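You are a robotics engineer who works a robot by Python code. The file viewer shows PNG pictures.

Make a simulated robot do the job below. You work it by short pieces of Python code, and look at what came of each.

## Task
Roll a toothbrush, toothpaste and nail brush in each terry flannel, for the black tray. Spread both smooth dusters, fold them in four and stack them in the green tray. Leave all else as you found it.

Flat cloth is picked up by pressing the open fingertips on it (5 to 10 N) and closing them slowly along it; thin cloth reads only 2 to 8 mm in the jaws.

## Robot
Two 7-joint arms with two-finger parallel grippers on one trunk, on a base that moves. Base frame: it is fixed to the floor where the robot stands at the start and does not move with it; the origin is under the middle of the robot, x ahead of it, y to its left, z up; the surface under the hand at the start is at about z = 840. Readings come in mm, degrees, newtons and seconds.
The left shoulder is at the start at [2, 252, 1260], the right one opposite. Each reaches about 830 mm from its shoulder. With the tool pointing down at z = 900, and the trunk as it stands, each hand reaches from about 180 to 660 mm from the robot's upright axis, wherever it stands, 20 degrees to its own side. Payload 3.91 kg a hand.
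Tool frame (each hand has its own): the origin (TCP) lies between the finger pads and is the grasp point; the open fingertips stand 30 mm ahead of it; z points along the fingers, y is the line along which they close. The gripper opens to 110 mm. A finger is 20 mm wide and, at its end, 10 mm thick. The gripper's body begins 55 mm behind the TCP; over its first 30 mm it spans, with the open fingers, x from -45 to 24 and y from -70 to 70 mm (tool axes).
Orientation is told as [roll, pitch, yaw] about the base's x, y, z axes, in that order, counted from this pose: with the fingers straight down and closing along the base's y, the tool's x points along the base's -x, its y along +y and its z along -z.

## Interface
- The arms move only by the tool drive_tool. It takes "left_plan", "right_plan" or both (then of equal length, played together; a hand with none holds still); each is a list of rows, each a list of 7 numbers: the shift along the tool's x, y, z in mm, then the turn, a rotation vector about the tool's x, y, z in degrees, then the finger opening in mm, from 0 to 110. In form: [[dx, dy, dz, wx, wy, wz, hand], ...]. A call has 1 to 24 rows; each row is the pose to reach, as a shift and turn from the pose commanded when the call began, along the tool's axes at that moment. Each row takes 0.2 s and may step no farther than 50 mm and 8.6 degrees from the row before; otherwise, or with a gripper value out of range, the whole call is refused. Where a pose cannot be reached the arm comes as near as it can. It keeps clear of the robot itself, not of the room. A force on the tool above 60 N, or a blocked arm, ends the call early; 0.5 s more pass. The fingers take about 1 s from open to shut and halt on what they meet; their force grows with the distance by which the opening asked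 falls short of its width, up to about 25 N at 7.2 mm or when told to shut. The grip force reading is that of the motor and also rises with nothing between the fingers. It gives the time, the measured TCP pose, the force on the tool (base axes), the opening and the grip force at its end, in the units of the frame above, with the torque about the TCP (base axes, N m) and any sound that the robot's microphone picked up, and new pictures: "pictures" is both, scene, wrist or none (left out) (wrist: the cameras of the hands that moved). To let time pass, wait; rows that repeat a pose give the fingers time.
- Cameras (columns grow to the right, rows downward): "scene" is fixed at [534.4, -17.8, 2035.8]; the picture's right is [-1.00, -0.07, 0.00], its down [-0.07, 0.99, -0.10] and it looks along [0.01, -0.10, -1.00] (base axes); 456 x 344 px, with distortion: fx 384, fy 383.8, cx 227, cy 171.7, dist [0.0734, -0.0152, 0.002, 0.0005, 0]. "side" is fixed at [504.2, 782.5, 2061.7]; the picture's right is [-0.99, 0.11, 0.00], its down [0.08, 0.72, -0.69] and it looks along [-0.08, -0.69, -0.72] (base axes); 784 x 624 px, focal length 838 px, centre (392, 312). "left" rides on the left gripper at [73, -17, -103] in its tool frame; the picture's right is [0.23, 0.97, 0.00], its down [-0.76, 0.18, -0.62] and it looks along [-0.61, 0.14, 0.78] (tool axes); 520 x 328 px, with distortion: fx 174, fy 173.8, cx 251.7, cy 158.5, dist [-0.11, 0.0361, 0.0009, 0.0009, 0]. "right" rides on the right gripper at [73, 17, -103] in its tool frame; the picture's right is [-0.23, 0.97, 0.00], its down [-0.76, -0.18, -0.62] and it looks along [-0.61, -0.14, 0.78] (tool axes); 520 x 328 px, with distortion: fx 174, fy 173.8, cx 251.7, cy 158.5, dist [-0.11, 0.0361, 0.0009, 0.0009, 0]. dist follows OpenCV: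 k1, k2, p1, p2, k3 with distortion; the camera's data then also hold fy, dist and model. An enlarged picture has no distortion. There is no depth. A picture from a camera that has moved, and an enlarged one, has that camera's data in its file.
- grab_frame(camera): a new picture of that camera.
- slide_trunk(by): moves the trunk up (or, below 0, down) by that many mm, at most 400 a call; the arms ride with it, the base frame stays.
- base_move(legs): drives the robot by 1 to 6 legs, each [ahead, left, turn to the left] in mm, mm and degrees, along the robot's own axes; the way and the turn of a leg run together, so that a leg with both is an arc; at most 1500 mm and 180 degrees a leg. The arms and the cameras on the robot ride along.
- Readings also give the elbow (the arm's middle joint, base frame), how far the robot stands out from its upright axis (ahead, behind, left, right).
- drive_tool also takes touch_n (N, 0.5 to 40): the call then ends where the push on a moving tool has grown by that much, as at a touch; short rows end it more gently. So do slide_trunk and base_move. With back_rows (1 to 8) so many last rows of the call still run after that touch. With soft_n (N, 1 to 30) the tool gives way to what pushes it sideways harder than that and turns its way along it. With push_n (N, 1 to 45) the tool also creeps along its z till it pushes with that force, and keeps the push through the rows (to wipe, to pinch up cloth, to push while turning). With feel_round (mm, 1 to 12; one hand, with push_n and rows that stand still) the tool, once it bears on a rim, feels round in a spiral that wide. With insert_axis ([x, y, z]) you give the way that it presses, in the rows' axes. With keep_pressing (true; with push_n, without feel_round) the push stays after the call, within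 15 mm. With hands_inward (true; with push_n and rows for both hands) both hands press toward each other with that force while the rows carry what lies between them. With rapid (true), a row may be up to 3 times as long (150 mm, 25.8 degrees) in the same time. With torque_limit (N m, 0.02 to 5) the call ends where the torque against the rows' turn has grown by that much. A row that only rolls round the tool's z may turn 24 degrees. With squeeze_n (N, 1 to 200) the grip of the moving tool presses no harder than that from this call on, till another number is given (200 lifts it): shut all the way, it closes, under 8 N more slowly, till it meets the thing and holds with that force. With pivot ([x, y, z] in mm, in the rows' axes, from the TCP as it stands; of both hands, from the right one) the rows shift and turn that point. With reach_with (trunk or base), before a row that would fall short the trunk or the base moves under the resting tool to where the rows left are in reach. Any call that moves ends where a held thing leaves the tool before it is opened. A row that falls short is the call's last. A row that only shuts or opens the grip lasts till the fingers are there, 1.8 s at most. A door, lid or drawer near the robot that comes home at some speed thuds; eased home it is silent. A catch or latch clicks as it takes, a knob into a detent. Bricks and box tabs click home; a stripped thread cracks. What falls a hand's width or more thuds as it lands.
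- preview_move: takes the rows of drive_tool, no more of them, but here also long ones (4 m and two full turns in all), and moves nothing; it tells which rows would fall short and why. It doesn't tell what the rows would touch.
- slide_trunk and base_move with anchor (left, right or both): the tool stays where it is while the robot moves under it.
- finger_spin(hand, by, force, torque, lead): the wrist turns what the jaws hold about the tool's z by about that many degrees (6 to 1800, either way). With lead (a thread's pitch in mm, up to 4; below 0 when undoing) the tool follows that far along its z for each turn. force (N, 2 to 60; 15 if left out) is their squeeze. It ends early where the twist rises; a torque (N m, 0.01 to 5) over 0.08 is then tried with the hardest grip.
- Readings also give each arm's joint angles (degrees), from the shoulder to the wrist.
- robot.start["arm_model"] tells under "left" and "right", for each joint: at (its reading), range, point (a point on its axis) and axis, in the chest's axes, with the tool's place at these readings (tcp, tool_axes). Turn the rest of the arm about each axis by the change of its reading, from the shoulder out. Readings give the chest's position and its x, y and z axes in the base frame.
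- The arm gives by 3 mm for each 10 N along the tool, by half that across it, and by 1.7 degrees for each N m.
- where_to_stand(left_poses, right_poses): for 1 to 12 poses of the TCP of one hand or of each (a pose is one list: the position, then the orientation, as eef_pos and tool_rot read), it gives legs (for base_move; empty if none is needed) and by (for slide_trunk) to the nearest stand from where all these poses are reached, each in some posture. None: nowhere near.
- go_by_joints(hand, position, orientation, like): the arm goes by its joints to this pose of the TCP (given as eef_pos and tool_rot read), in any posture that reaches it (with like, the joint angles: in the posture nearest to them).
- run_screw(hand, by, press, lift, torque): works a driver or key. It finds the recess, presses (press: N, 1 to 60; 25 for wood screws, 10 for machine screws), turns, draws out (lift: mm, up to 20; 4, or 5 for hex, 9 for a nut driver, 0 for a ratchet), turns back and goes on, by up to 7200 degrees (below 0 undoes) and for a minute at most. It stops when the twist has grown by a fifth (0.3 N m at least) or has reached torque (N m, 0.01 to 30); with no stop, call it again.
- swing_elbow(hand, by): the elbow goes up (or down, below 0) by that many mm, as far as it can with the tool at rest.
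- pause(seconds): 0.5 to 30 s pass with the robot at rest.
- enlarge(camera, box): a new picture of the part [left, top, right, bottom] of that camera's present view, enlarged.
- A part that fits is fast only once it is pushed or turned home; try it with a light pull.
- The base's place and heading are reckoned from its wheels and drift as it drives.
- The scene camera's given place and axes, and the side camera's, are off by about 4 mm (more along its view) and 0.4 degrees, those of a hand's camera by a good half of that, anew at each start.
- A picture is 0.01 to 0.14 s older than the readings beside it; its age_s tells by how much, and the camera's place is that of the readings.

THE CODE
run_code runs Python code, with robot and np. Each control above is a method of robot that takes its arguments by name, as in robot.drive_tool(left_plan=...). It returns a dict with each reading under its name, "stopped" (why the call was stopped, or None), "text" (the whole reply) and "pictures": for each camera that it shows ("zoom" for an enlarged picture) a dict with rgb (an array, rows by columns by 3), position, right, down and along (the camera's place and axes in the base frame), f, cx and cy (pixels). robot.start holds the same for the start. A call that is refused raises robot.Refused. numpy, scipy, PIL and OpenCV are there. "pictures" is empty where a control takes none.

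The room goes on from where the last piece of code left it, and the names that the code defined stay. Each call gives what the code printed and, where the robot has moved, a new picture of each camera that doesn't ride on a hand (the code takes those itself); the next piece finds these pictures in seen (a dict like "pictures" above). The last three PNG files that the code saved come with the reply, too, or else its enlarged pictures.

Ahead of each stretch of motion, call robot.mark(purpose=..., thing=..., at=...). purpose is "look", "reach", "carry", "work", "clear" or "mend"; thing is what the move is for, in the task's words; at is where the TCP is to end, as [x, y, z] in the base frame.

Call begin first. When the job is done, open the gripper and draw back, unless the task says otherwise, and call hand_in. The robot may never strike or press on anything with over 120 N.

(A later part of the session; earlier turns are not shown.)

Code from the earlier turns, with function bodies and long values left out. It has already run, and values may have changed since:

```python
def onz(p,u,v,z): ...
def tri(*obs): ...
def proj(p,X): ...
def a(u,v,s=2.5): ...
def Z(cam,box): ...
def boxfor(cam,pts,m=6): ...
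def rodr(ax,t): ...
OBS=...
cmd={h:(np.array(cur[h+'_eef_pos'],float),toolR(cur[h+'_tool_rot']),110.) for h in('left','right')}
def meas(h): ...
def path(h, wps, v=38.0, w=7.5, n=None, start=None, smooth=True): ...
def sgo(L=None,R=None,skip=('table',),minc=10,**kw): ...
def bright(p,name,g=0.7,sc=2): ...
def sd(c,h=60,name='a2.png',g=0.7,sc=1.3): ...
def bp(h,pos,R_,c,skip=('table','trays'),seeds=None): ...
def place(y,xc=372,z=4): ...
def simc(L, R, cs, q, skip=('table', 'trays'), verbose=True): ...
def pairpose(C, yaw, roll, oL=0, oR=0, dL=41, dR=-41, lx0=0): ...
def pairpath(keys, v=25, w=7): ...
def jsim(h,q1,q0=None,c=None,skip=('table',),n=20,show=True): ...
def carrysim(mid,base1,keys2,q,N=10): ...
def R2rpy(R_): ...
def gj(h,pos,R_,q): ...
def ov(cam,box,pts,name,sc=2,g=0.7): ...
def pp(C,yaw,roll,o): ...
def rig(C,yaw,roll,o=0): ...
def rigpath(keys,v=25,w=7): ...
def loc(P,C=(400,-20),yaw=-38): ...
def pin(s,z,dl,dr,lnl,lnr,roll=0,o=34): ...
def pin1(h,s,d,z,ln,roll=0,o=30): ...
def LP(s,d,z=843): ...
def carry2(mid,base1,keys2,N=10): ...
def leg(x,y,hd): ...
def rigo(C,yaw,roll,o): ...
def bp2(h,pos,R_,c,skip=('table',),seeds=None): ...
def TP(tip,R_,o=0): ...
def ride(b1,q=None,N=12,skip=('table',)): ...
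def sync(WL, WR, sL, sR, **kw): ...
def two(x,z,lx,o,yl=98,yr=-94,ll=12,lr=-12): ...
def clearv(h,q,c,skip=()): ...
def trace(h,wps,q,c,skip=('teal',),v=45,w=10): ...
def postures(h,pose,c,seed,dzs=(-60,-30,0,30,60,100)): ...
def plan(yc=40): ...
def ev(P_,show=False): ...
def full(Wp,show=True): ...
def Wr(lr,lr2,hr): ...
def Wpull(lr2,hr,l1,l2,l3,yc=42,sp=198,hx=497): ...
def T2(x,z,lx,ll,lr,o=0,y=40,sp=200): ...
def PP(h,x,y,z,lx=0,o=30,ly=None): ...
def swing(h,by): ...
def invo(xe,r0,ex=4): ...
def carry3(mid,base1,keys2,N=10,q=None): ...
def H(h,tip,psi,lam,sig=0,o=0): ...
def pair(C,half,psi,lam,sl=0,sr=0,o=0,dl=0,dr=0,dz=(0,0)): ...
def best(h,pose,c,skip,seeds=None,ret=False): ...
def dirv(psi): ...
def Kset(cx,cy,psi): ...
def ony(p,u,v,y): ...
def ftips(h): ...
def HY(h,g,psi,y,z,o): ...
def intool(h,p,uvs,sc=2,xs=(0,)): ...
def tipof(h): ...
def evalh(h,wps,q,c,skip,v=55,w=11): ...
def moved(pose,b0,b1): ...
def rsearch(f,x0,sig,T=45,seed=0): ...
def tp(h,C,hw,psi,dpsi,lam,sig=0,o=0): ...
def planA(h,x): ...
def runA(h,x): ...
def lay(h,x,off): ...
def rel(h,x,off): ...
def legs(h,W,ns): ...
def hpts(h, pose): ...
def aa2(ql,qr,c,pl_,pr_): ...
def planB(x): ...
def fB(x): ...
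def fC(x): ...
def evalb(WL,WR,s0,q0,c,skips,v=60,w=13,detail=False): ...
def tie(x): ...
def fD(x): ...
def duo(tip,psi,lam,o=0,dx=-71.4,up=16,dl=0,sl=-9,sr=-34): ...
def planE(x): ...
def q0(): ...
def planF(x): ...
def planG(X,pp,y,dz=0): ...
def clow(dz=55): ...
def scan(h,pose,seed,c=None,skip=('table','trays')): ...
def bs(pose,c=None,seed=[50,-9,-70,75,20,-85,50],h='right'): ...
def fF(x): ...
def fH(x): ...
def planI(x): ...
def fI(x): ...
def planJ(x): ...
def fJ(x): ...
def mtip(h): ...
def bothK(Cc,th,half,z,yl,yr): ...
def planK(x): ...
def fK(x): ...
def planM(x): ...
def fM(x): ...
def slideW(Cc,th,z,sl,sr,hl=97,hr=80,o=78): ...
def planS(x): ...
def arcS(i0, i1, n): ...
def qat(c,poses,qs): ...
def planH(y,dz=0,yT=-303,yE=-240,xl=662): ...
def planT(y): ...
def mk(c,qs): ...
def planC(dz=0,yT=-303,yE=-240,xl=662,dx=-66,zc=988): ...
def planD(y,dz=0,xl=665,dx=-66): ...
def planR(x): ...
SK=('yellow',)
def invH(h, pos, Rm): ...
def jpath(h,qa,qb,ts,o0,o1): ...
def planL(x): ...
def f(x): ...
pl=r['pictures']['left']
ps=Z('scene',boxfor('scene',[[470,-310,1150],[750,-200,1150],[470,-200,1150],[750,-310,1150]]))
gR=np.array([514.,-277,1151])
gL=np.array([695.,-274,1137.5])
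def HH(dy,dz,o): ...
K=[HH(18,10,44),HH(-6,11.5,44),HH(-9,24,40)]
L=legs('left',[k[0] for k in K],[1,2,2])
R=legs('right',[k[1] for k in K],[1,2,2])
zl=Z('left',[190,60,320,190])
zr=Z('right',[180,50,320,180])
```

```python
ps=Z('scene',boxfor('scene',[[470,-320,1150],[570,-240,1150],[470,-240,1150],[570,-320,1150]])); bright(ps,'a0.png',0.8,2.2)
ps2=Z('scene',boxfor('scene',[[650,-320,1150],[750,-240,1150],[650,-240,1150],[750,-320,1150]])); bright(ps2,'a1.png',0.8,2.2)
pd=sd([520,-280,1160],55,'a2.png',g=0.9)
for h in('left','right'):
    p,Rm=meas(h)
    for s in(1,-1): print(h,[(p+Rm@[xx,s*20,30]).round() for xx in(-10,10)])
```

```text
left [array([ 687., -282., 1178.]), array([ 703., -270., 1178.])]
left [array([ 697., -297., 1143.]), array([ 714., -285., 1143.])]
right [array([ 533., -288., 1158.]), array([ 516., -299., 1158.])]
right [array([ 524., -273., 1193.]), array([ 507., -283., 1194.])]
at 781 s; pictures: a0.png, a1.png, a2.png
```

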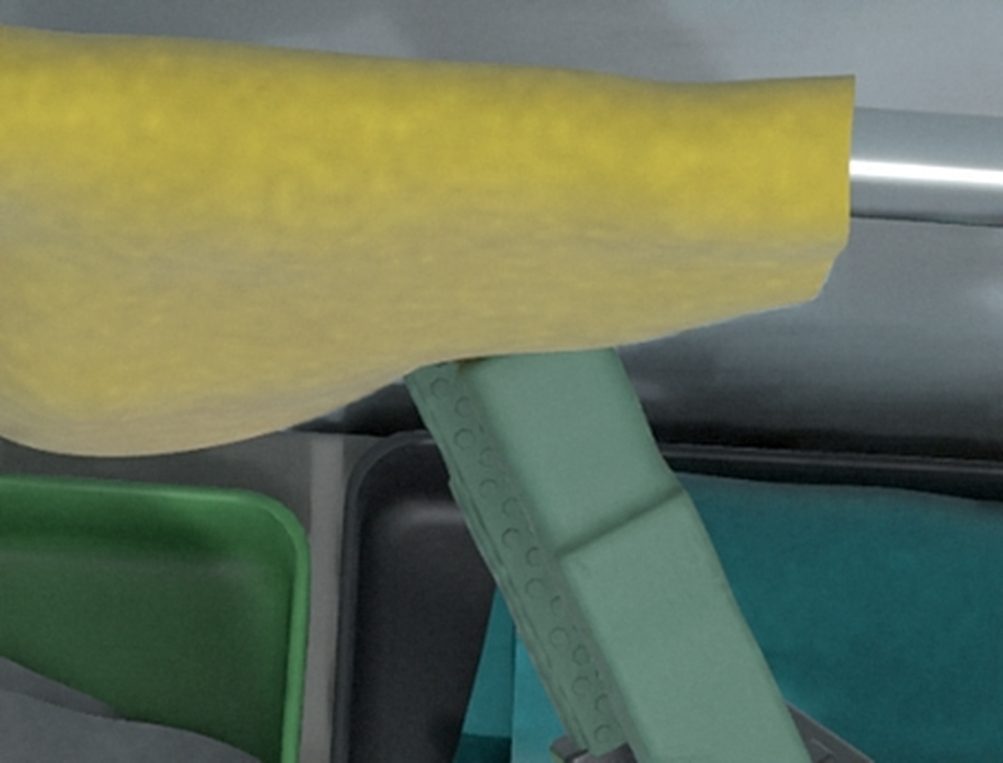

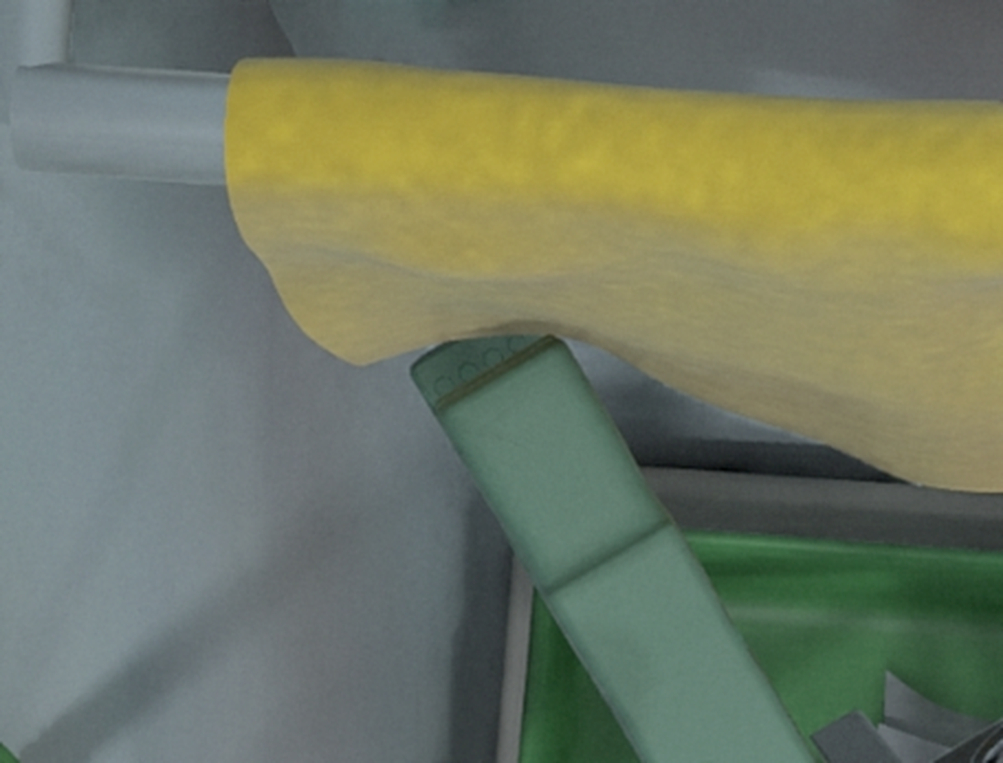

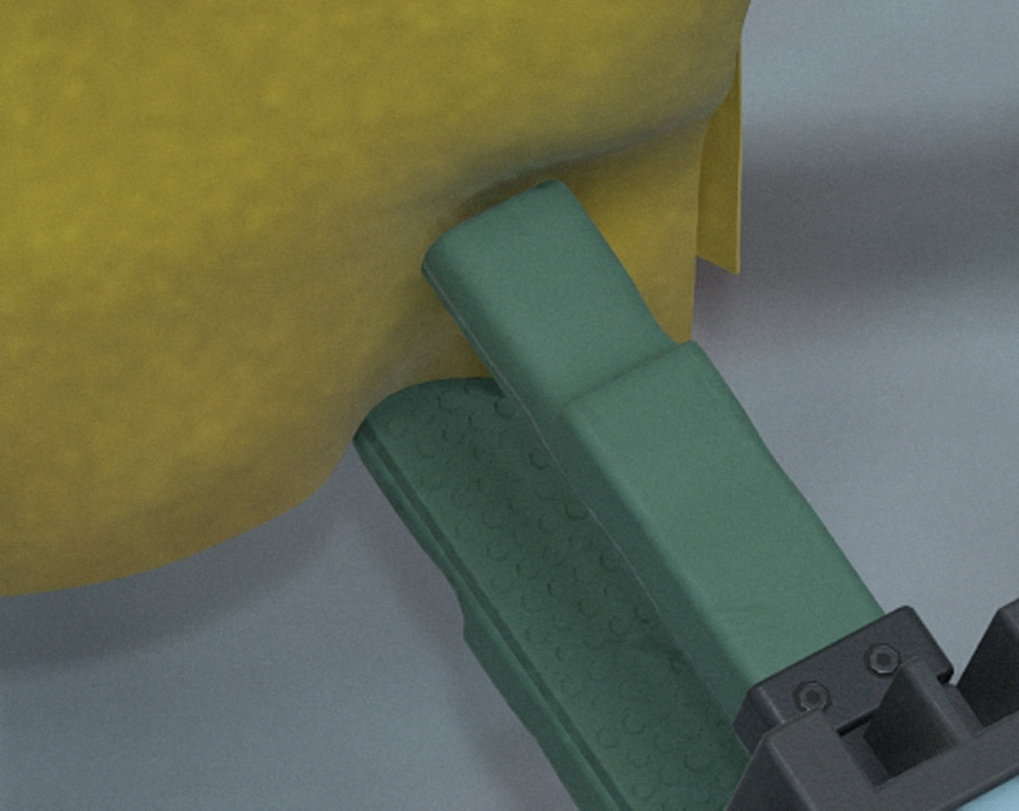

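```python
robot.mark(purpose='reach',thing='yellow duster',at=HH(-4,45,64)[0][0].round().tolist())
K=[HH(-4,23,64),HH(-4,45,64)]
L=legs('left',[k[0] for k in K],[2,3]); R=legs('right',[k[1] for k in K],[2,3])
L=L[:2]+[L[1]]+L[2:]; R=R[:2]+[R[1]]+R[2:]
r=sgo(L,R,skip=SK,minc=10)
zl=Z('left',[170,60,330,190]); bright(zl,'a1.png',0.8,2); zr=Z('right',[170,50,330,180]); bright(zr,'a2.png',0.8,2)
sd([610,-260,1160],150,'a0.png',g=0.9)
```

```text
sim left {'c': (23, 'brail', 'hand', 5), 's': 121, 'e': 0.1} [  55.    4.  -32.   59.   36.   17. -101.] [ 413.  137. 1055.]
sim right {'c': (35, 'frame', 'up', 4), 's': 86, 'e': 0.1} [ 51.  -3. -58.  81. -79. -80. -13.] [ 140. -245. 1033.]
sim arm-arm -2
preview: every row is in reach
t=782.9 stop=None
 l p=[681.5, -256.9, 1168.1] rpy=[117.0, 0.3, -144.9] w=64.5 gf=0.0 F=[0.2, -0.6, 0.1] q=[55, 3, -32, 59, 36, 17, -101] el=[412, 136, 1054] clr=[(16, 'yellow', 'hand'), (25, 'brail', 'hand')]
 r p=[502.6, -258.5, 1182.6] rpy=[-116.9, 0.3, 32.1] w=63.5 gf=0.2 F=[-0.6, 1.1, -0.4] q=[51, -2, -58, 82, -78, -80, -14] el=[140, -245, 1032] clr=[(16, 'yellow', 'hand'), (35, 'frame', 'up')] ["left joints allow a turn about the tool's z of: [130.0, -290.0]", "right joints allow a turn about the tool's z of: [180.0, -180.0]", 'stops so far: 3']
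at 783 s; pictures: scene, side, a1.png, a2.png, a0.png
```

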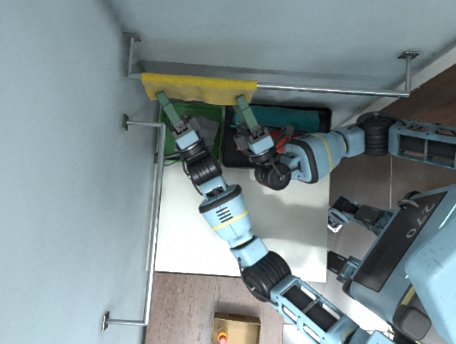

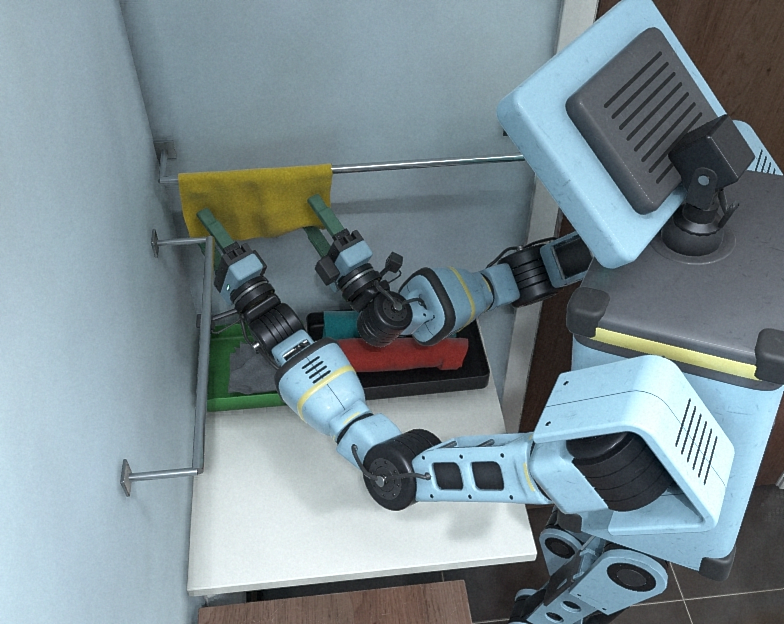

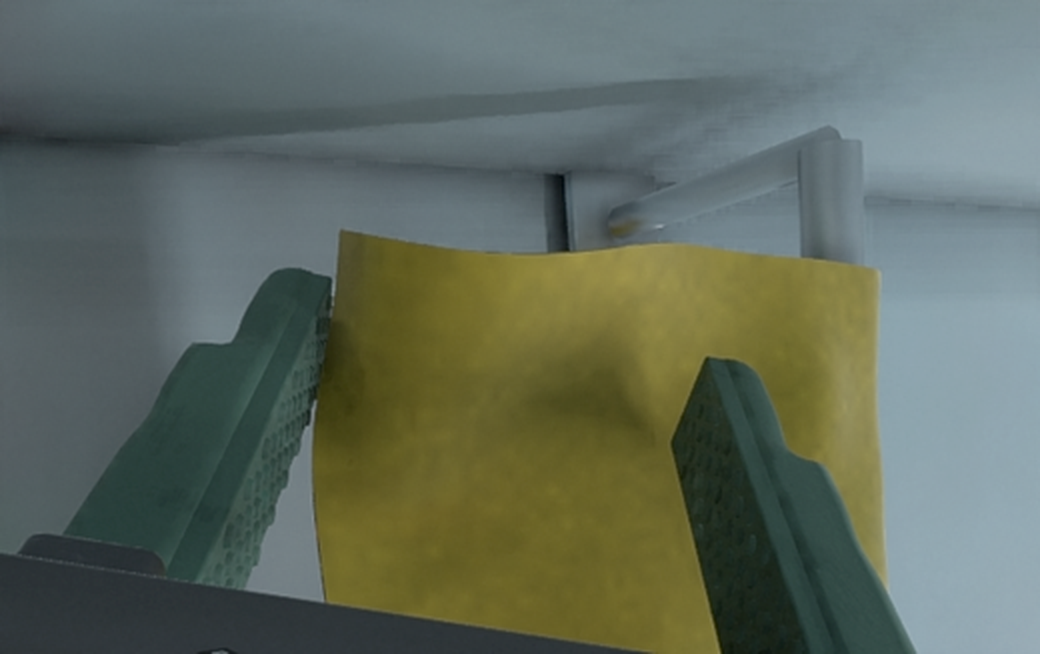

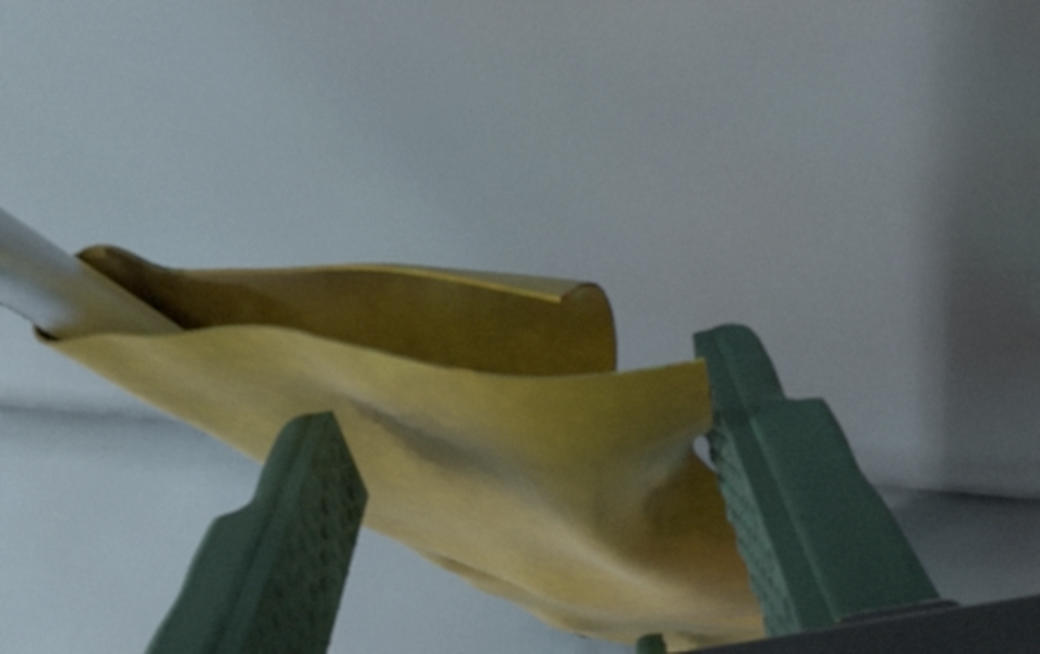

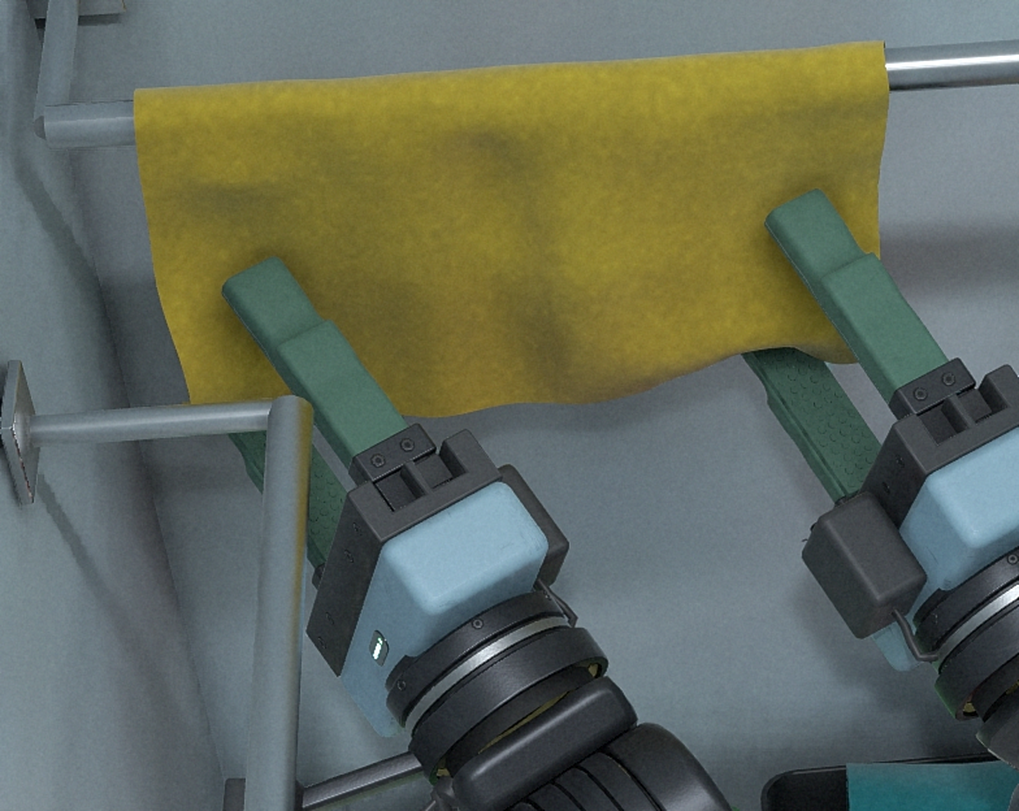

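```python
eL=HY('left',gL,-55,gL[1]-15,gL[2]+21,0); eR=HY('right',gR,-58,gR[1]-15,gR[2]+19,0)
robot.mark(purpose='reach',thing='yellow duster',at=eL[0].round().tolist())
L=path('left',[eL],n=6)+[eL]*3; R=path('right',[eR],n=6)+[eR]*3
r=sgo(L,R,skip=SK,minc=10)
zl=Z('left',[170,60,330,190]); bright(zl,'a1.png',0.8,2); zr=Z('right',[170,50,330,180]); bright(zr,'a2.png',0.8,2)
sd([610,-260,1160],150,'a0.png',g=0.9)
```

```text
sim left {'c': (26, 'brail', 'hand', 0), 's': 122, 'e': 0.2} [ 58.   3. -36.  50.  35.  24. -97.] [ 417.  125. 1068.]
sim right {'c': (35, 'frame', 'up', 0), 's': 88, 'e': 0} [ 51.  -2. -59.  77. -80. -80.  -8.] [ 138. -245. 1030.]
sim arm-arm -4
preview: every row is in reach
t=785.1 stop=None
 l p=[689.1, -267.9, 1144.7] rpy=[117.0, 0.4, -144.9] w=1.8 gf=17.7 F=[-0.1, -0.4, 0.1] q=[58, 2, -36, 50, 34, 24, -97] el=[416, 124, 1067] clr=[(14, 'yellow', 'hand'), (29, 'bwall', 'hand')]
 r p=[509.9, -269.1, 1156.0] rpy=[-117.1, 0.3, 32.0] w=8.0 gf=11.4 F=[-0.8, 1.0, 0.2] q=[50, -2, -58, 77, -80, -79, -8] el=[138, -245, 1030] clr=[(23, 'yellow', 'hand'), (35, 'frame', 'up')] ["left joints allow a turn about the tool's z of: [120.0, -280.0]", "right joints allow a turn about the tool's z of: [180.0, -220.0]", 'stops so far: 3']
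at 786 s; pictures: scene, side, a1.png, a2.png, a0.png
```

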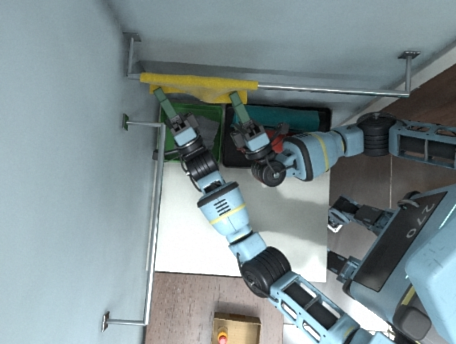

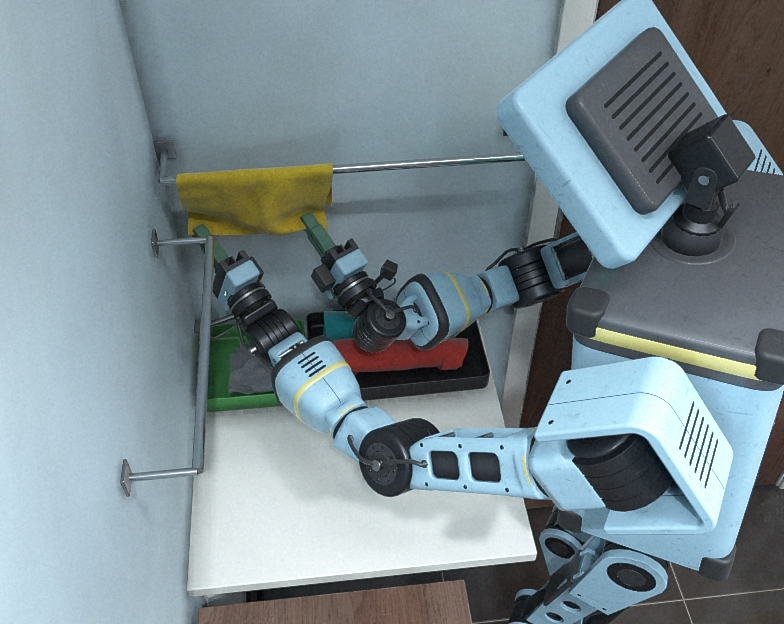

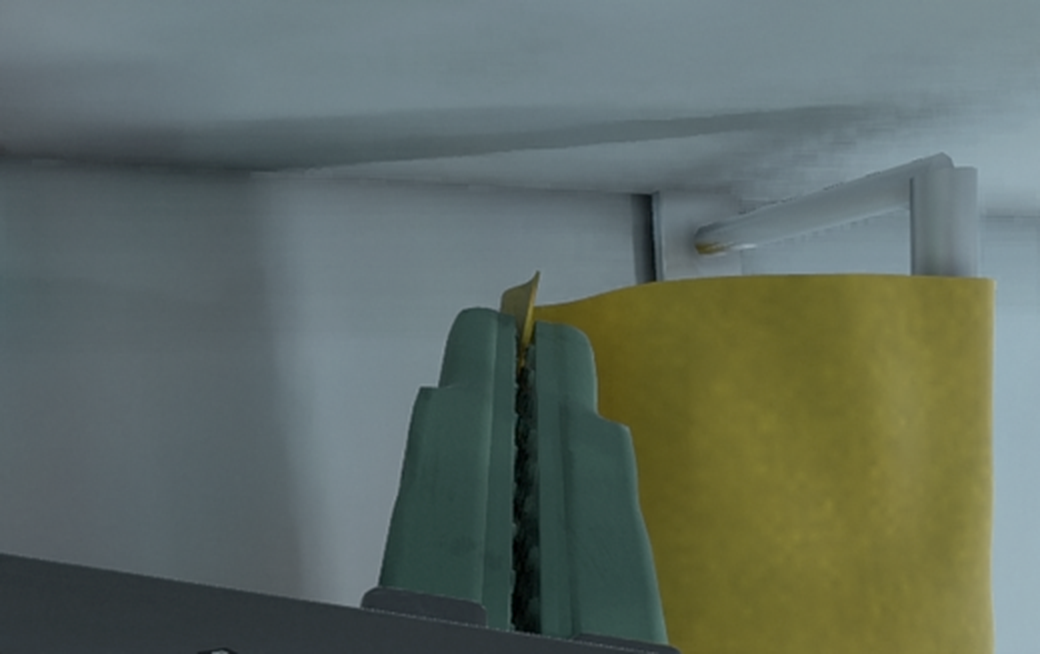

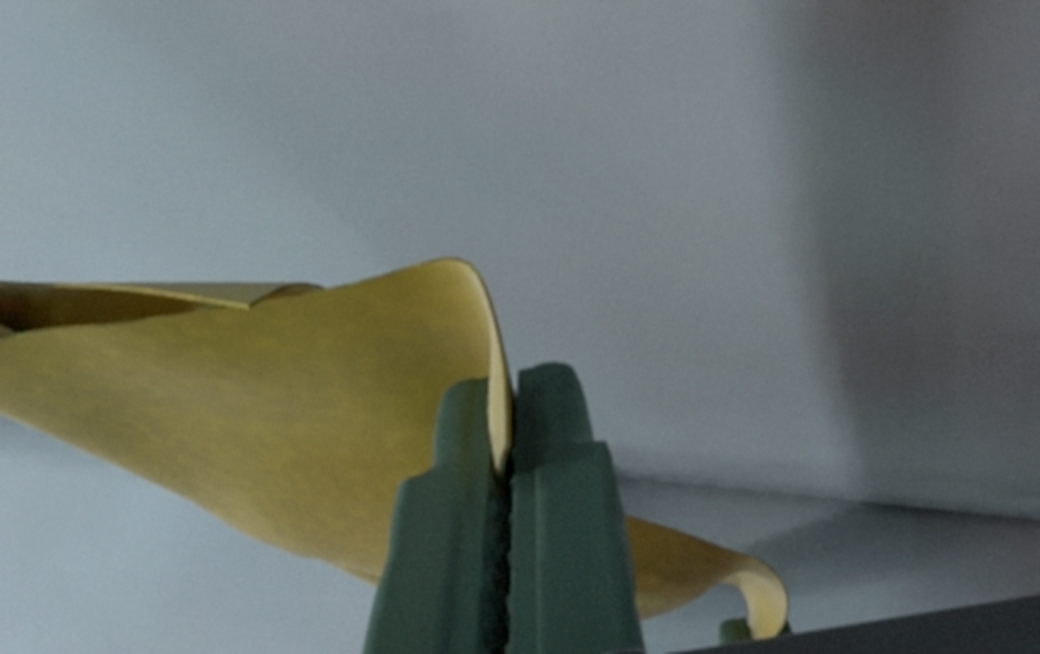

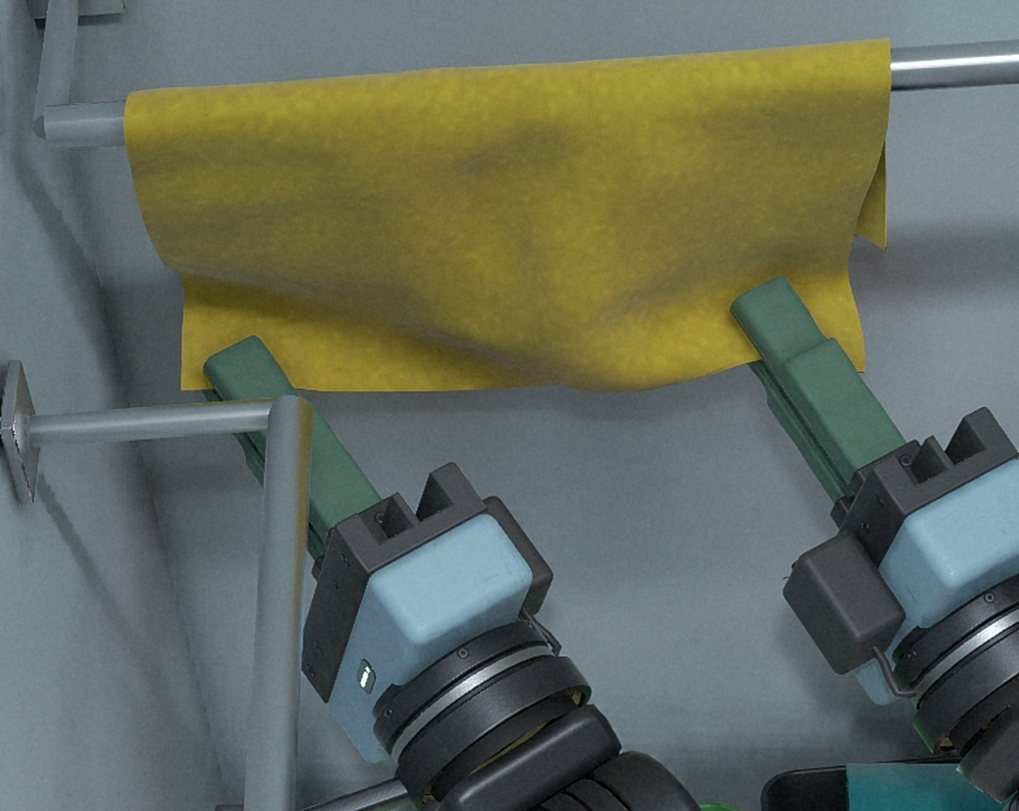

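```python
OBS.pop('yellow',None)
RG={h:cmd[h][1].copy() for h in cmd}; tLg,tRg=tipof('left'),tipof('right'); print(tLg,tRg,np.linalg.norm(tLg-tRg))
def RH(h,Cc,pc,lam,ti,to,half=91,o=0):
    # rigid turn of the grip about the hem line, then small twists in (ti) and out of (to) the cloth's plane
    Rr=rodr([0,0,1],np.radians(pc))@rodr([0,1,0],np.radians(lam+117))@rodr([0,0,1],np.radians(90))@RG[h]
    Rr=Rr@rodr([0,1,0],np.radians(ti*(1 if h=='right' else -1)))@rodr([0,0,1],np.radians(to))
    return TP(np.array(Cc,float)+dirv(pc+90)*half*(1 if h=='left' else -1),Rr,o)
for lam in(-117,-90,-66,-44,-24):
    for ti in (0,15,-15):
        p=RH('right',[0,0,0],0,lam,ti,0); q_=RH('left',[0,0,0],0,lam,ti,0); print(lam,ti,invH('right',p[0],p[1])[1],invH('left',q_[0],q_[1])[1])
```

```text
[ 705.50311307 -289.         1158.5       ] [ 523.37304028 -292.         1170.        ] 182.51743318415356
-117 0 [  32. -117.    0.] [  35. -117.    0.]
-117 15 [  32. -117.   15.] [  35. -117.   15.]
-117 -15 [-148.  -63. -195.] [-145.  -63. -195.]
-90 0 [ -76.  -76. -104.] [ -74.  -74. -106.]
-90 15 [-76. -76. -89.] [-74. -74. -91.]
-90 -15 [ -76.  -76. -119.] [ -74.  -74. -121.]
-66 0 [-28. -59. -54.] [-30. -58. -58.]
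-66 15 [-28. -59. -39.] [-30. -58. -43.]
-66 -15 [-28. -59. -69.] [-30. -58. -73.]
-44 0 [-18. -39. -41.] [-19. -38. -44.]
-44 15 [-18. -39. -26.] [-19. -38. -29.]
-44 -15 [-18. -39. -56.] [-19. -38. -59.]
-24 0 [-15. -20. -34.] [-16. -19. -37.]
-24 15 [-15. -20. -19.] [-16. -19. -22.]
-24 -15 [-15. -20. -49.] [-16. -19. -52.]
at 786 s; pictures: none, as the robot has not moved
```

```python
CY=np.array([525.,12,0]); dY=dirv(-17); uY=dirv(73); CH=CY+uY*8
def planS(x):
    x=np.asarray(x,float)
    B=[([592+x[0],-210+x[1],1135],-89+x[2],-108),([560+x[3],-135+x[4],1125+x[5]],-74+x[6],-92),([590+x[7],-55+x[8],1122+x[9]],-44+x[10],-76),
       (CH+dY*125+[0,0,1062],-17,-64),(CH+dY*10+[0,0,951],-17,-44),(CH-dY*80+[0,0,868],-17,-31),(CH-dY*107+[0,0,856],-17,-27)]
    out={}
    for j,h in enumerate(('left','right')):
        k=x[11+12*j:23+12*j].reshape(4,3)   # keys at W1, W2, TD, end: (dlam,ti,to)
        K=np.array([np.interp(range(7),[-1,1,2,3,6],np.r_[0,k[:,c]]) for c in range(3)]).T
        out[h]=[RH(h,np.array(b[0],float)+([-5,-2,0] if h=='right' else 0),b[1],b[2]+kk[0],kk[1],kk[2],half=88.5) for b,kk in zip(B,K)]
    return out['left'],out['right']
x0=np.zeros(35); x0[[18,21,30,33]]=15; x0[[15,27]]=8
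WL,WR=planS(x0); evalb(WL,WR,cmd,q0(),None,(),detail=True);
```

```text
0 (53, 'err') (32, 'j2') 28 [41, 12, -26, 80, 36, 3, -107] [43, -10, -61, 80, -81, -87, -10] [130, -190, 1007]
1 (13, 'self') (19, 'self') 23 [21, -7, -1, 111, 15, -32, -123] [34, -8, -62, 101, -69, -83, -16] [91, -172, 977]
2 (-1, 'self') (18, 'self') 42 [20, -10, 2, 128, -16, -60, -111] [37, -11, -53, 106, -36, -74, -29] [110, -168, 989]
3 (2, 'self') (23, 'j2') 69 [23, -10, 2, 121, -37, -74, -96] [48, -11, -47, 84, -1, -60, -43] [154, -200, 1032]
4 (-27, 'self') (31, 'self') 73 [6, -11, -2, 130, -37, -87, -97] [35, -7, -50, 98, 3, -77, -41] [91, -189, 979]
5 (-28, 'self') (18, 'self') 73 [-8, -11, -6, 131, -36, -89, -94] [24, -3, -53, 103, 4, -83, -39] [33, -178, 949]
6 (-32, 'self') (17, 'self') 73 [-11, -11, -7, 132, -36, -92, -94] [22, -2, -54, 105, 5, -86, -38] [20, -175, 944]
at 786 s; pictures: none, as the robot has not moved
```

```python
for k in range(7):
    for seed in ([70,30,-80,90,70,-40,-100],):
        rs=scan('left',WL[k],seed,None,skip=())
        good=[t for t in rs if t[0]>=30]
        print(k,len(rs),len(good),(good[0][0],good[0][3],good[0][4]) if good else None,(good[-1][0],good[-1][3],good[-1][4]) if good else (max(rs,key=lambda t:t[0]) if rs else None))
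for k in range(7):
    print(k,bs(WR[k],None,seed=[48,-8,-55,85,-40,-70,-30]))
```

```text
0 80 74 (70, [90, 29, -115, 80, 123, 56, -127], [516, 229, 1211]) (40, [36, -8, 0, 81, -94, 21, -2], [319, 134, 987])
1 65 52 (37, [110, 35, -137, 111, -27, -74, 31], [520, 270, 1303]) (33, [22, -2, -5, 111, 10, -31, -113], [275, 201, 946])
2 57 47 (39, [119, 45, -137, 128, 3, -84, 12], [509, 334, 1334]) (42, [21, 0, -4, 128, -17, -64, -99], [277, 216, 943])
3 57 48 (35, [119, 41, -138, 121, 28, -88, 16], [512, 309, 1337]) (37, [23, -2, -3, 121, -35, -79, -89], [284, 197, 949])
4 58 33 (38, [108, 41, -137, 130, 36, -89, 20], [521, 301, 1289]) (36, [8, 0, -9, 130, -32, -94, -87], [215, 255, 927])
5 58 27 (33, [97, 37, -138, 131, 37, -87, 26], [522, 280, 1235]) (31, [-4, 9, -17, 131, -26, -101, -75], [186, 330, 930])
6 59 20 (30, [95, 36, -139, 132, 39, -86, 27], [521, 272, 1229]) (33, [-4, 16, -22, 132, -21, -106, -67], [205, 360, 937])
0 (56, (53, 'frame', 'up'), 80, [53, -6, -73, 80, -69, -97, -7], [151, -227, 1036])
1 (61, (56, 'frame', 'up'), 69, [46, -3, -72, 101, -59, -95, -10], [122, -224, 1009])
2 (58, (63, 'frame', 'up'), 67, [46, -5, -61, 106, -31, -80, -19], [128, -217, 1012])
3 (48, (43, 'frame', 'up'), 91, [55, -6, -56, 84, 3, -59, -32], [162, -237, 1053])
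4 (56, (51, 'frame', 'up'), 68, [42, -2, -58, 98, 8, -76, -32], [104, -229, 996])
5 (54, (56, 'frame', 'up'), 59, [33, 3, -62, 103, 11, -81, -28], [53, -226, 966])
6 (57, (52, 'frame', 'up'), 63, [32, 4, -64, 105, 13, -84, -25], [45, -231, 964])
at 786 s; pictures: none, as the robot has not moved
```

```python
rs=scan('left',cmd['left'],q0()['left'],None,skip=())
qhi=np.array(min(rs,key=lambda t:abs(t[4][2]-1160))[3],float); print(qhi)
qs={'left':qhi,'right':np.array(q0()['right'],float)}
def pen(x):
    k=np.array(x[11:]).reshape(2,4,3)
    return 0.03*np.abs(x[:11]).sum()+0.05*np.abs(k[:,:,0]).sum()+0.06*np.abs(k[:,:,1]).sum()+0.05*np.abs(k[:,:,2]).sum()+0.5*np.maximum(np.abs(k[:,:,1:])-20,0).sum()+0.5*np.maximum(np.abs(k[:,3,0])-6,0).sum()
def f(x):
    if x[5]<-5 or x[9]<-5: return -1e9
    WL,WR=planS(x); o,q=evalb(WL,WR,cmd,qs,None,(),v=45,w=10)
    return min(o.min(),32)+0.3*np.minimum(o,35).mean()-pen(x)
x0=np.zeros(35); x0[[18,21,30,33]]=12; x0[[15,27]]=6; x0[11]=15; x0[23]=8
WL,WR=planS(x0); evalb(WL,WR,cmd,qs,None,(),v=45,w=10,detail=True)
sgS=[15,15,4,15,15,8,6,15,15,8,6]+[6,5,6]*8
xS=rsearch(f,x0,sgS,T=100); print(xS.round())
WL,WR=planS(xS); evalb(WL,WR,cmd,qs,None,(),v=45,w=10,detail=True); print(); evalb(WL,WR,cmd,qs,None,(),v=25,w=6,detail=True);
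```

```text
[  81.   12.  -98.   50.  106.   49. -112.]
0 (53, 'err') (25, 'j2') 65 [82, 34, -98, 85, 123, 41, -143] [43, -11, -60, 82, -79, -87, -11] [131, -183, 1007]
1 (-5370, 'err') (9, 'self') 65 [-21, 145, -22, 141, 149, 105, -114] [33, -11, -58, 103, -64, -85, -19] [96, -156, 979]
2 (-984, 'err') (13, 'self') 84 [-48, 145, 6, 127, 154, 81, -134] [36, -10, -53, 107, -35, -72, -29] [106, -174, 987]
3 (-1849, 'err') (33, 'j2') 87 [-40, 145, -11, 126, 154, 64, -116] [49, -9, -48, 85, 3, -57, -43] [151, -212, 1032]
4 (-1972, 'err') (41, 'self') 94 [-49, 145, -15, 136, 154, 64, -114] [36, -4, -51, 99, 7, -74, -41] [88, -203, 979]
5 (-2008, 'err') (30, 'self') 95 [-58, 145, -14, 137, 154, 58, -111] [25, 0, -54, 104, 8, -79, -38] [30, -194, 950]
6 (-2043, 'err') (30, 'self') 95 [-58, 145, -15, 137, 154, 52, -110] [23, 1, -54, 106, 9, -83, -37] [17, -191, 945]
evals 159 score -242.8
[-27.  26.   0.  18. -32.   0.  -1. -19.  15.  13.  -3.  15.  -0.  -7.
  -2.  20.  -7.   5.  18.   2. -10.  26.   3.  -1.   6.   5.  15.   0.
  -0.  -4.  10.  -4.   3.  16.  -1.]
0 (53, 'err') (23, 'j2') 61 [81, 39, -98, 95, 126, 45, -146] [40, -11, -64, 83, -85, -92, -10] [122, -174, 999]
1 (-229, 'err') (23, 'j2') 59 [-64, 145, 42, 108, 162, 57, -150] [37, -11, -58, 94, -70, -85, -9] [111, -169, 990]
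2 (43, 'jl') (16, 'j2') 70 [68, 68, -73, 133, 0, -61, -17] [40, -12, -51, 112, -21, -87, -29] [127, -173, 1002]
3 (48, 'jl') (31, 'j2') 106 [72, 55, -76, 121, 15, -95, -24] [50, -5, -52, 86, 3, -51, -43] [145, -231, 1032]
4 (47, 'jl') (54, 'err') 104 [60, 57, -80, 132, 19, -98, -16] [38, -2, -55, 99, 7, -72, -39] [90, -221, 984]
5 (35, 'jl') (39, 'self') 105 [49, 57, -87, 135, 13, -96, -9] [29, 1, -57, 103, 9, -82, -35] [43, -207, 957]
6 (26, 'jl') (32, 'self') 108 [46, 58, -90, 137, 7, -94, -6] [28, 0, -57, 103, 11, -88, -33] [40, -198, 954]

0 (53, 'err') (23, 'j2') 60 [82, 39, -99, 95, 127, 46, -145] [40, -11, -64, 83, -85, -92, -10] [122, -174, 999]
1 (-162, 'err') (23, 'j2') 59 [97, 42, -112, 106, 161, 55, -170] [37, -11, -58, 94, -70, -85, -9] [111, -169, 990]
2 (-327, 'err') (16, 'j2') 70 [107, 67, -125, 132, 161, 61, -170] [40, -12, -51, 112, -22, -87, -29] [127, -172, 1002]
3 (-1321, 'err') (26, 'j2') 111 [85, 63, -117, 124, 161, 83, -170] [50, -5, -52, 86, 3, -51, -43] [145, -231, 1032]
4 (-1331, 'err') (54, 'err') 110 [67, 64, -116, 135, 161, 89, -170] [38, -2, -55, 99, 7, -72, -39] [90, -220, 984]
5 (-1238, 'err') (39, 'self') 110 [51, 61, -111, 136, 161, 90, -170] [29, 1, -57, 103, 9, -82, -35] [43, -206, 957]
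6 (-916, 'err') (32, 'self') 108 [49, 61, -112, 138, 161, 90, -170] [28, 0, -57, 103, 11, -88, -33] [40, -197, 954]
at 786 s; pictures: none, as the robot has not moved
```

```python
def swung(h,pose,q,z):
    rs=scan(h,pose,q,None,skip=())
    rs=[t for t in rs if np.sign(t[3][5])==np.sign(q[5])]
    return np.array(min(rs,key=lambda t:abs(t[4][2]-z)+0.2*np.abs(np.array(t[3])-q).sum())[3],float)
def f1(x):
    xx=x0.copy(); xx[i1]=x
    if xx[5]<-5: return -1e9
    WL,WR=planS(xx); o,q=evalb(WL[:2],WR[:2],cmd,q0(),None,(),v=35,w=8)
    return min(o.min(),32)+0.3*np.minimum(o,35).mean()-pen(xx)-0.5*max(0,q['left'][5]+22)
x0=np.zeros(35); x0[[18,21,30,33]]=12; x0[[15,27]]=6
i1=[0,1,2,3,4,5,6,11,12,13,23,24,25]
x1=rsearch(f1,x0[i1],np.array(sgS)[i1],T=60); xS=x0.copy(); xS[i1]=x1; print(xS.round())
WL,WR=planS(xS); o,qm=evalb(WL[:2],WR[:2],cmd,q0(),None,(),v=35,w=8,detail=True)
```

```text
evals 904 score 38.0
[ 1.  0.  2. -1. -0.  0.  1.  0.  0.  0.  0.  2.  4.  0.  0.  6.  0.  0.
 12.  0.  0. 12.  0. -2. -5.  0.  0.  6.  0.  0. 12.  0.  0. 12.  0.]
0 (51, 'bwall hand') (51, 'self') 35 [40, 12, -26, 82, 35, 1, -107] [43, -6, -62, 84, -80, -83, -10] [119, -206, 1002]
1 (47, 'self') (35, 'self') 51 [23, 1, -5, 112, 15, -35, -115] [34, -4, -63, 105, -67, -78, -16] [79, -198, 973]
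at 786 s; pictures: none, as the robot has not moved
```

```python
robot.mark(purpose='carry',thing='yellow duster',at=WL[1][0].round().tolist())
L,R=sync(WL[:2],WR[:2],cmd['left'],cmd['right'],v=19,w=5); print(len(L))
r=sgo(L,R,skip=(),minc=10,pictures='wrist')
pl=r['pictures']['left']; pr=r['pictures']['right']
bright(pl,'a1.png',0.8,2); bright(pr,'a2.png',0.8,2)
sd([590,-190,1100],190,'a0.png',g=0.9)
```

```text
11
sim left {'c': (33, 'bwall', 'hand', 0), 's': 59, 'e': 0} [  23.    2.   -6.  112.   14.  -35. -113.] [294. 219. 948.]
sim right {'c': (42, 'frame', 'up', 0), 's': 41, 'e': 0} [ 35.  -3. -63. 105. -67. -78. -16.] [  80. -198.  973.]
sim arm-arm 2
preview: every row is in reach
t=789.2 stop=None
 l p=[621.2, -89.3, 1124.0] rpy=[93.7, 16.0, -135.4] w=1.8 gf=15.0 F=[0.0, -0.2, 0.1] q=[23, 2, -6, 113, 14, -35, -114] el=[291, 216, 947] clr=[(80, 'brail', 'hand'), (87, 'box', 'up')]
 r p=[446.1, -143.7, 1121.6] rpy=[-98.2, -11.5, 51.9] w=2.0 gf=15.2 F=[-0.2, 0.6, 0.0] q=[35, -3, -64, 105, -66, -79, -16] el=[80, -201, 974] clr=[(79, 'frame', 'up'), (90, 'black', 'fore')] ["left joints allow a turn about the tool's z of: [210.0, -20.0]", "right joints allow a turn about the tool's z of: [60.0, -190.0]", 'stops so far: 3']
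at 790 s; pictures: scene, side, a1.png, a2.png, a0.png
```

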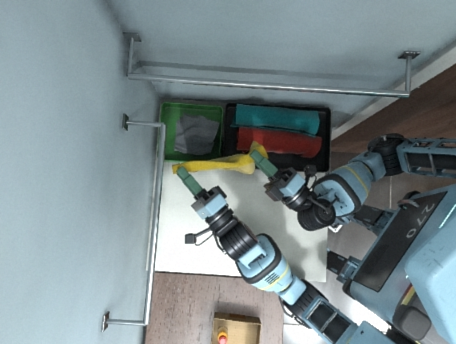

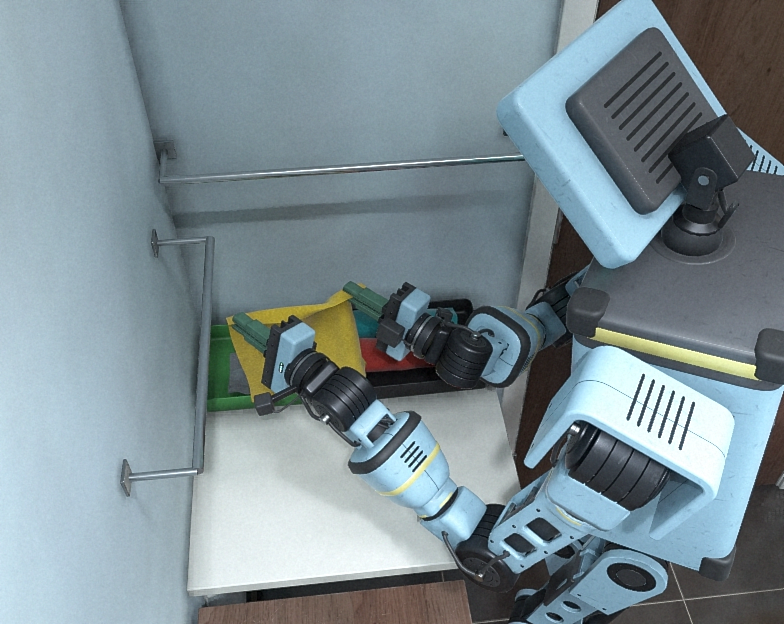

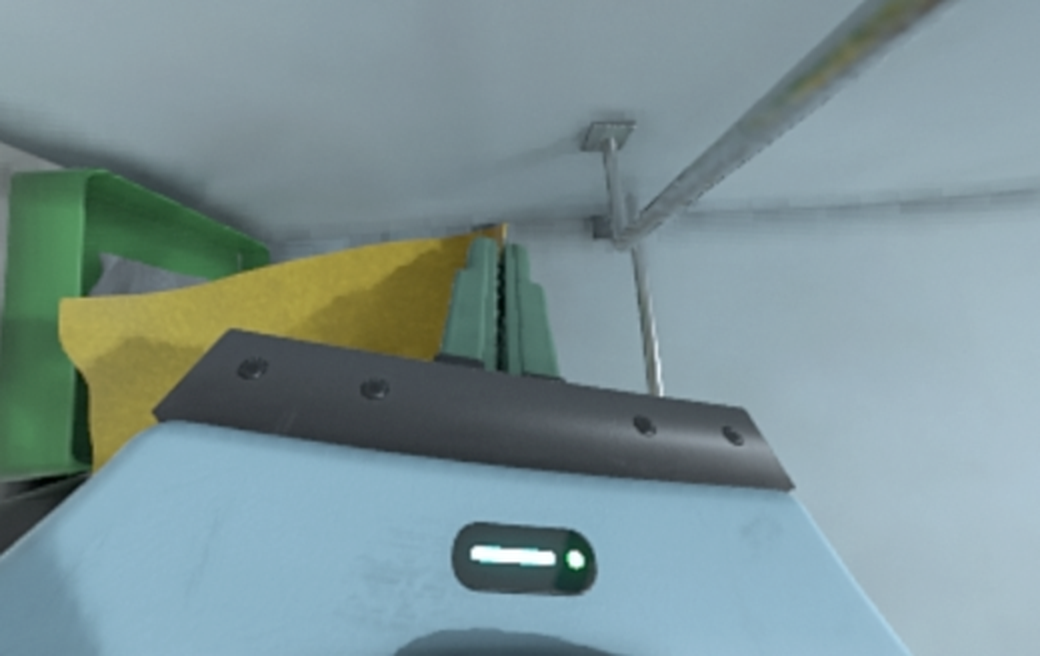

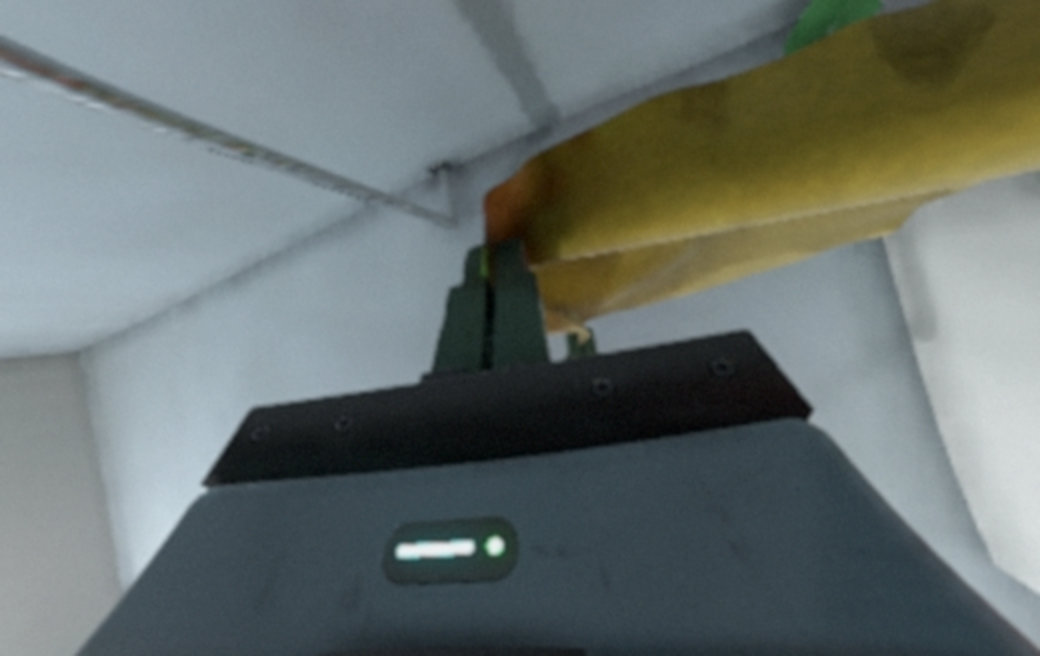

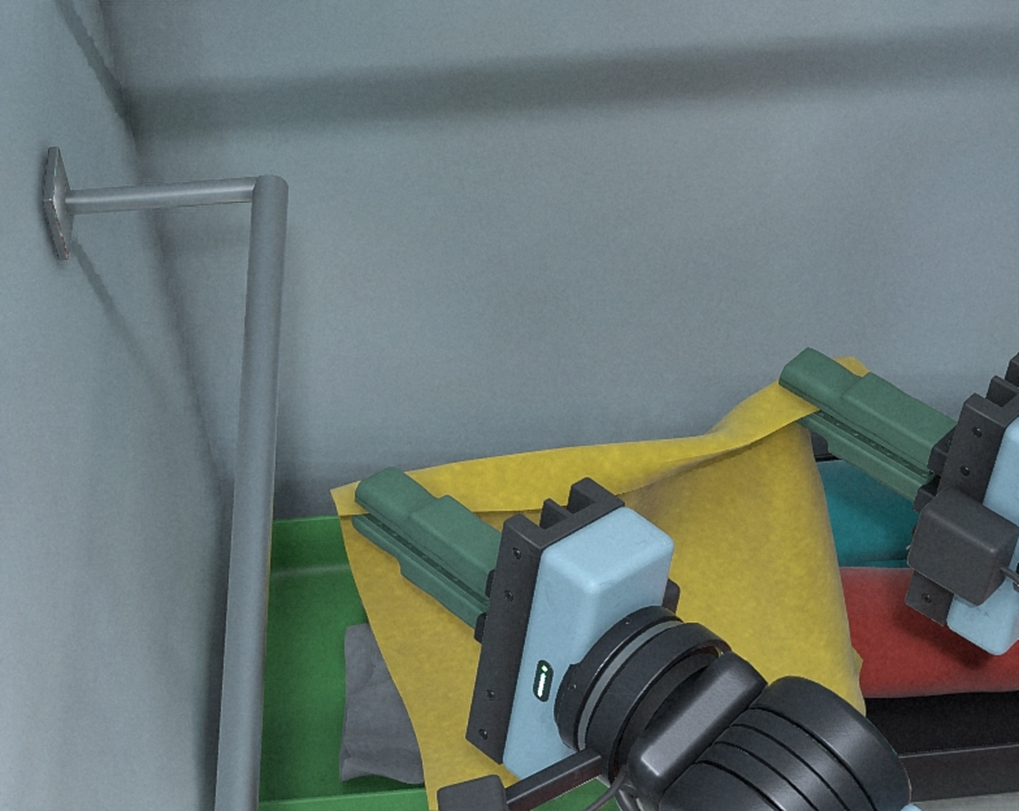

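```python
ps=Z('scene',boxfor('scene',[[420,-200,1100],[680,-60,1100],[420,-60,1100],[680,-200,1100]])); bright(ps,'a0.png',0.8,2.2)
pd=sd([570,-140,1000],170,'a1.png',g=0.9)
print(mtip('left'),mtip('right'),np.linalg.norm(mtip('left')-mtip('right')))
```

```text
[ 641.84072972 -110.99094409 1125.86097308] [ 468.94031318 -162.69313322 1125.79296847] 180.46516292038984
at 790 s; pictures: a0.png, a1.png
```

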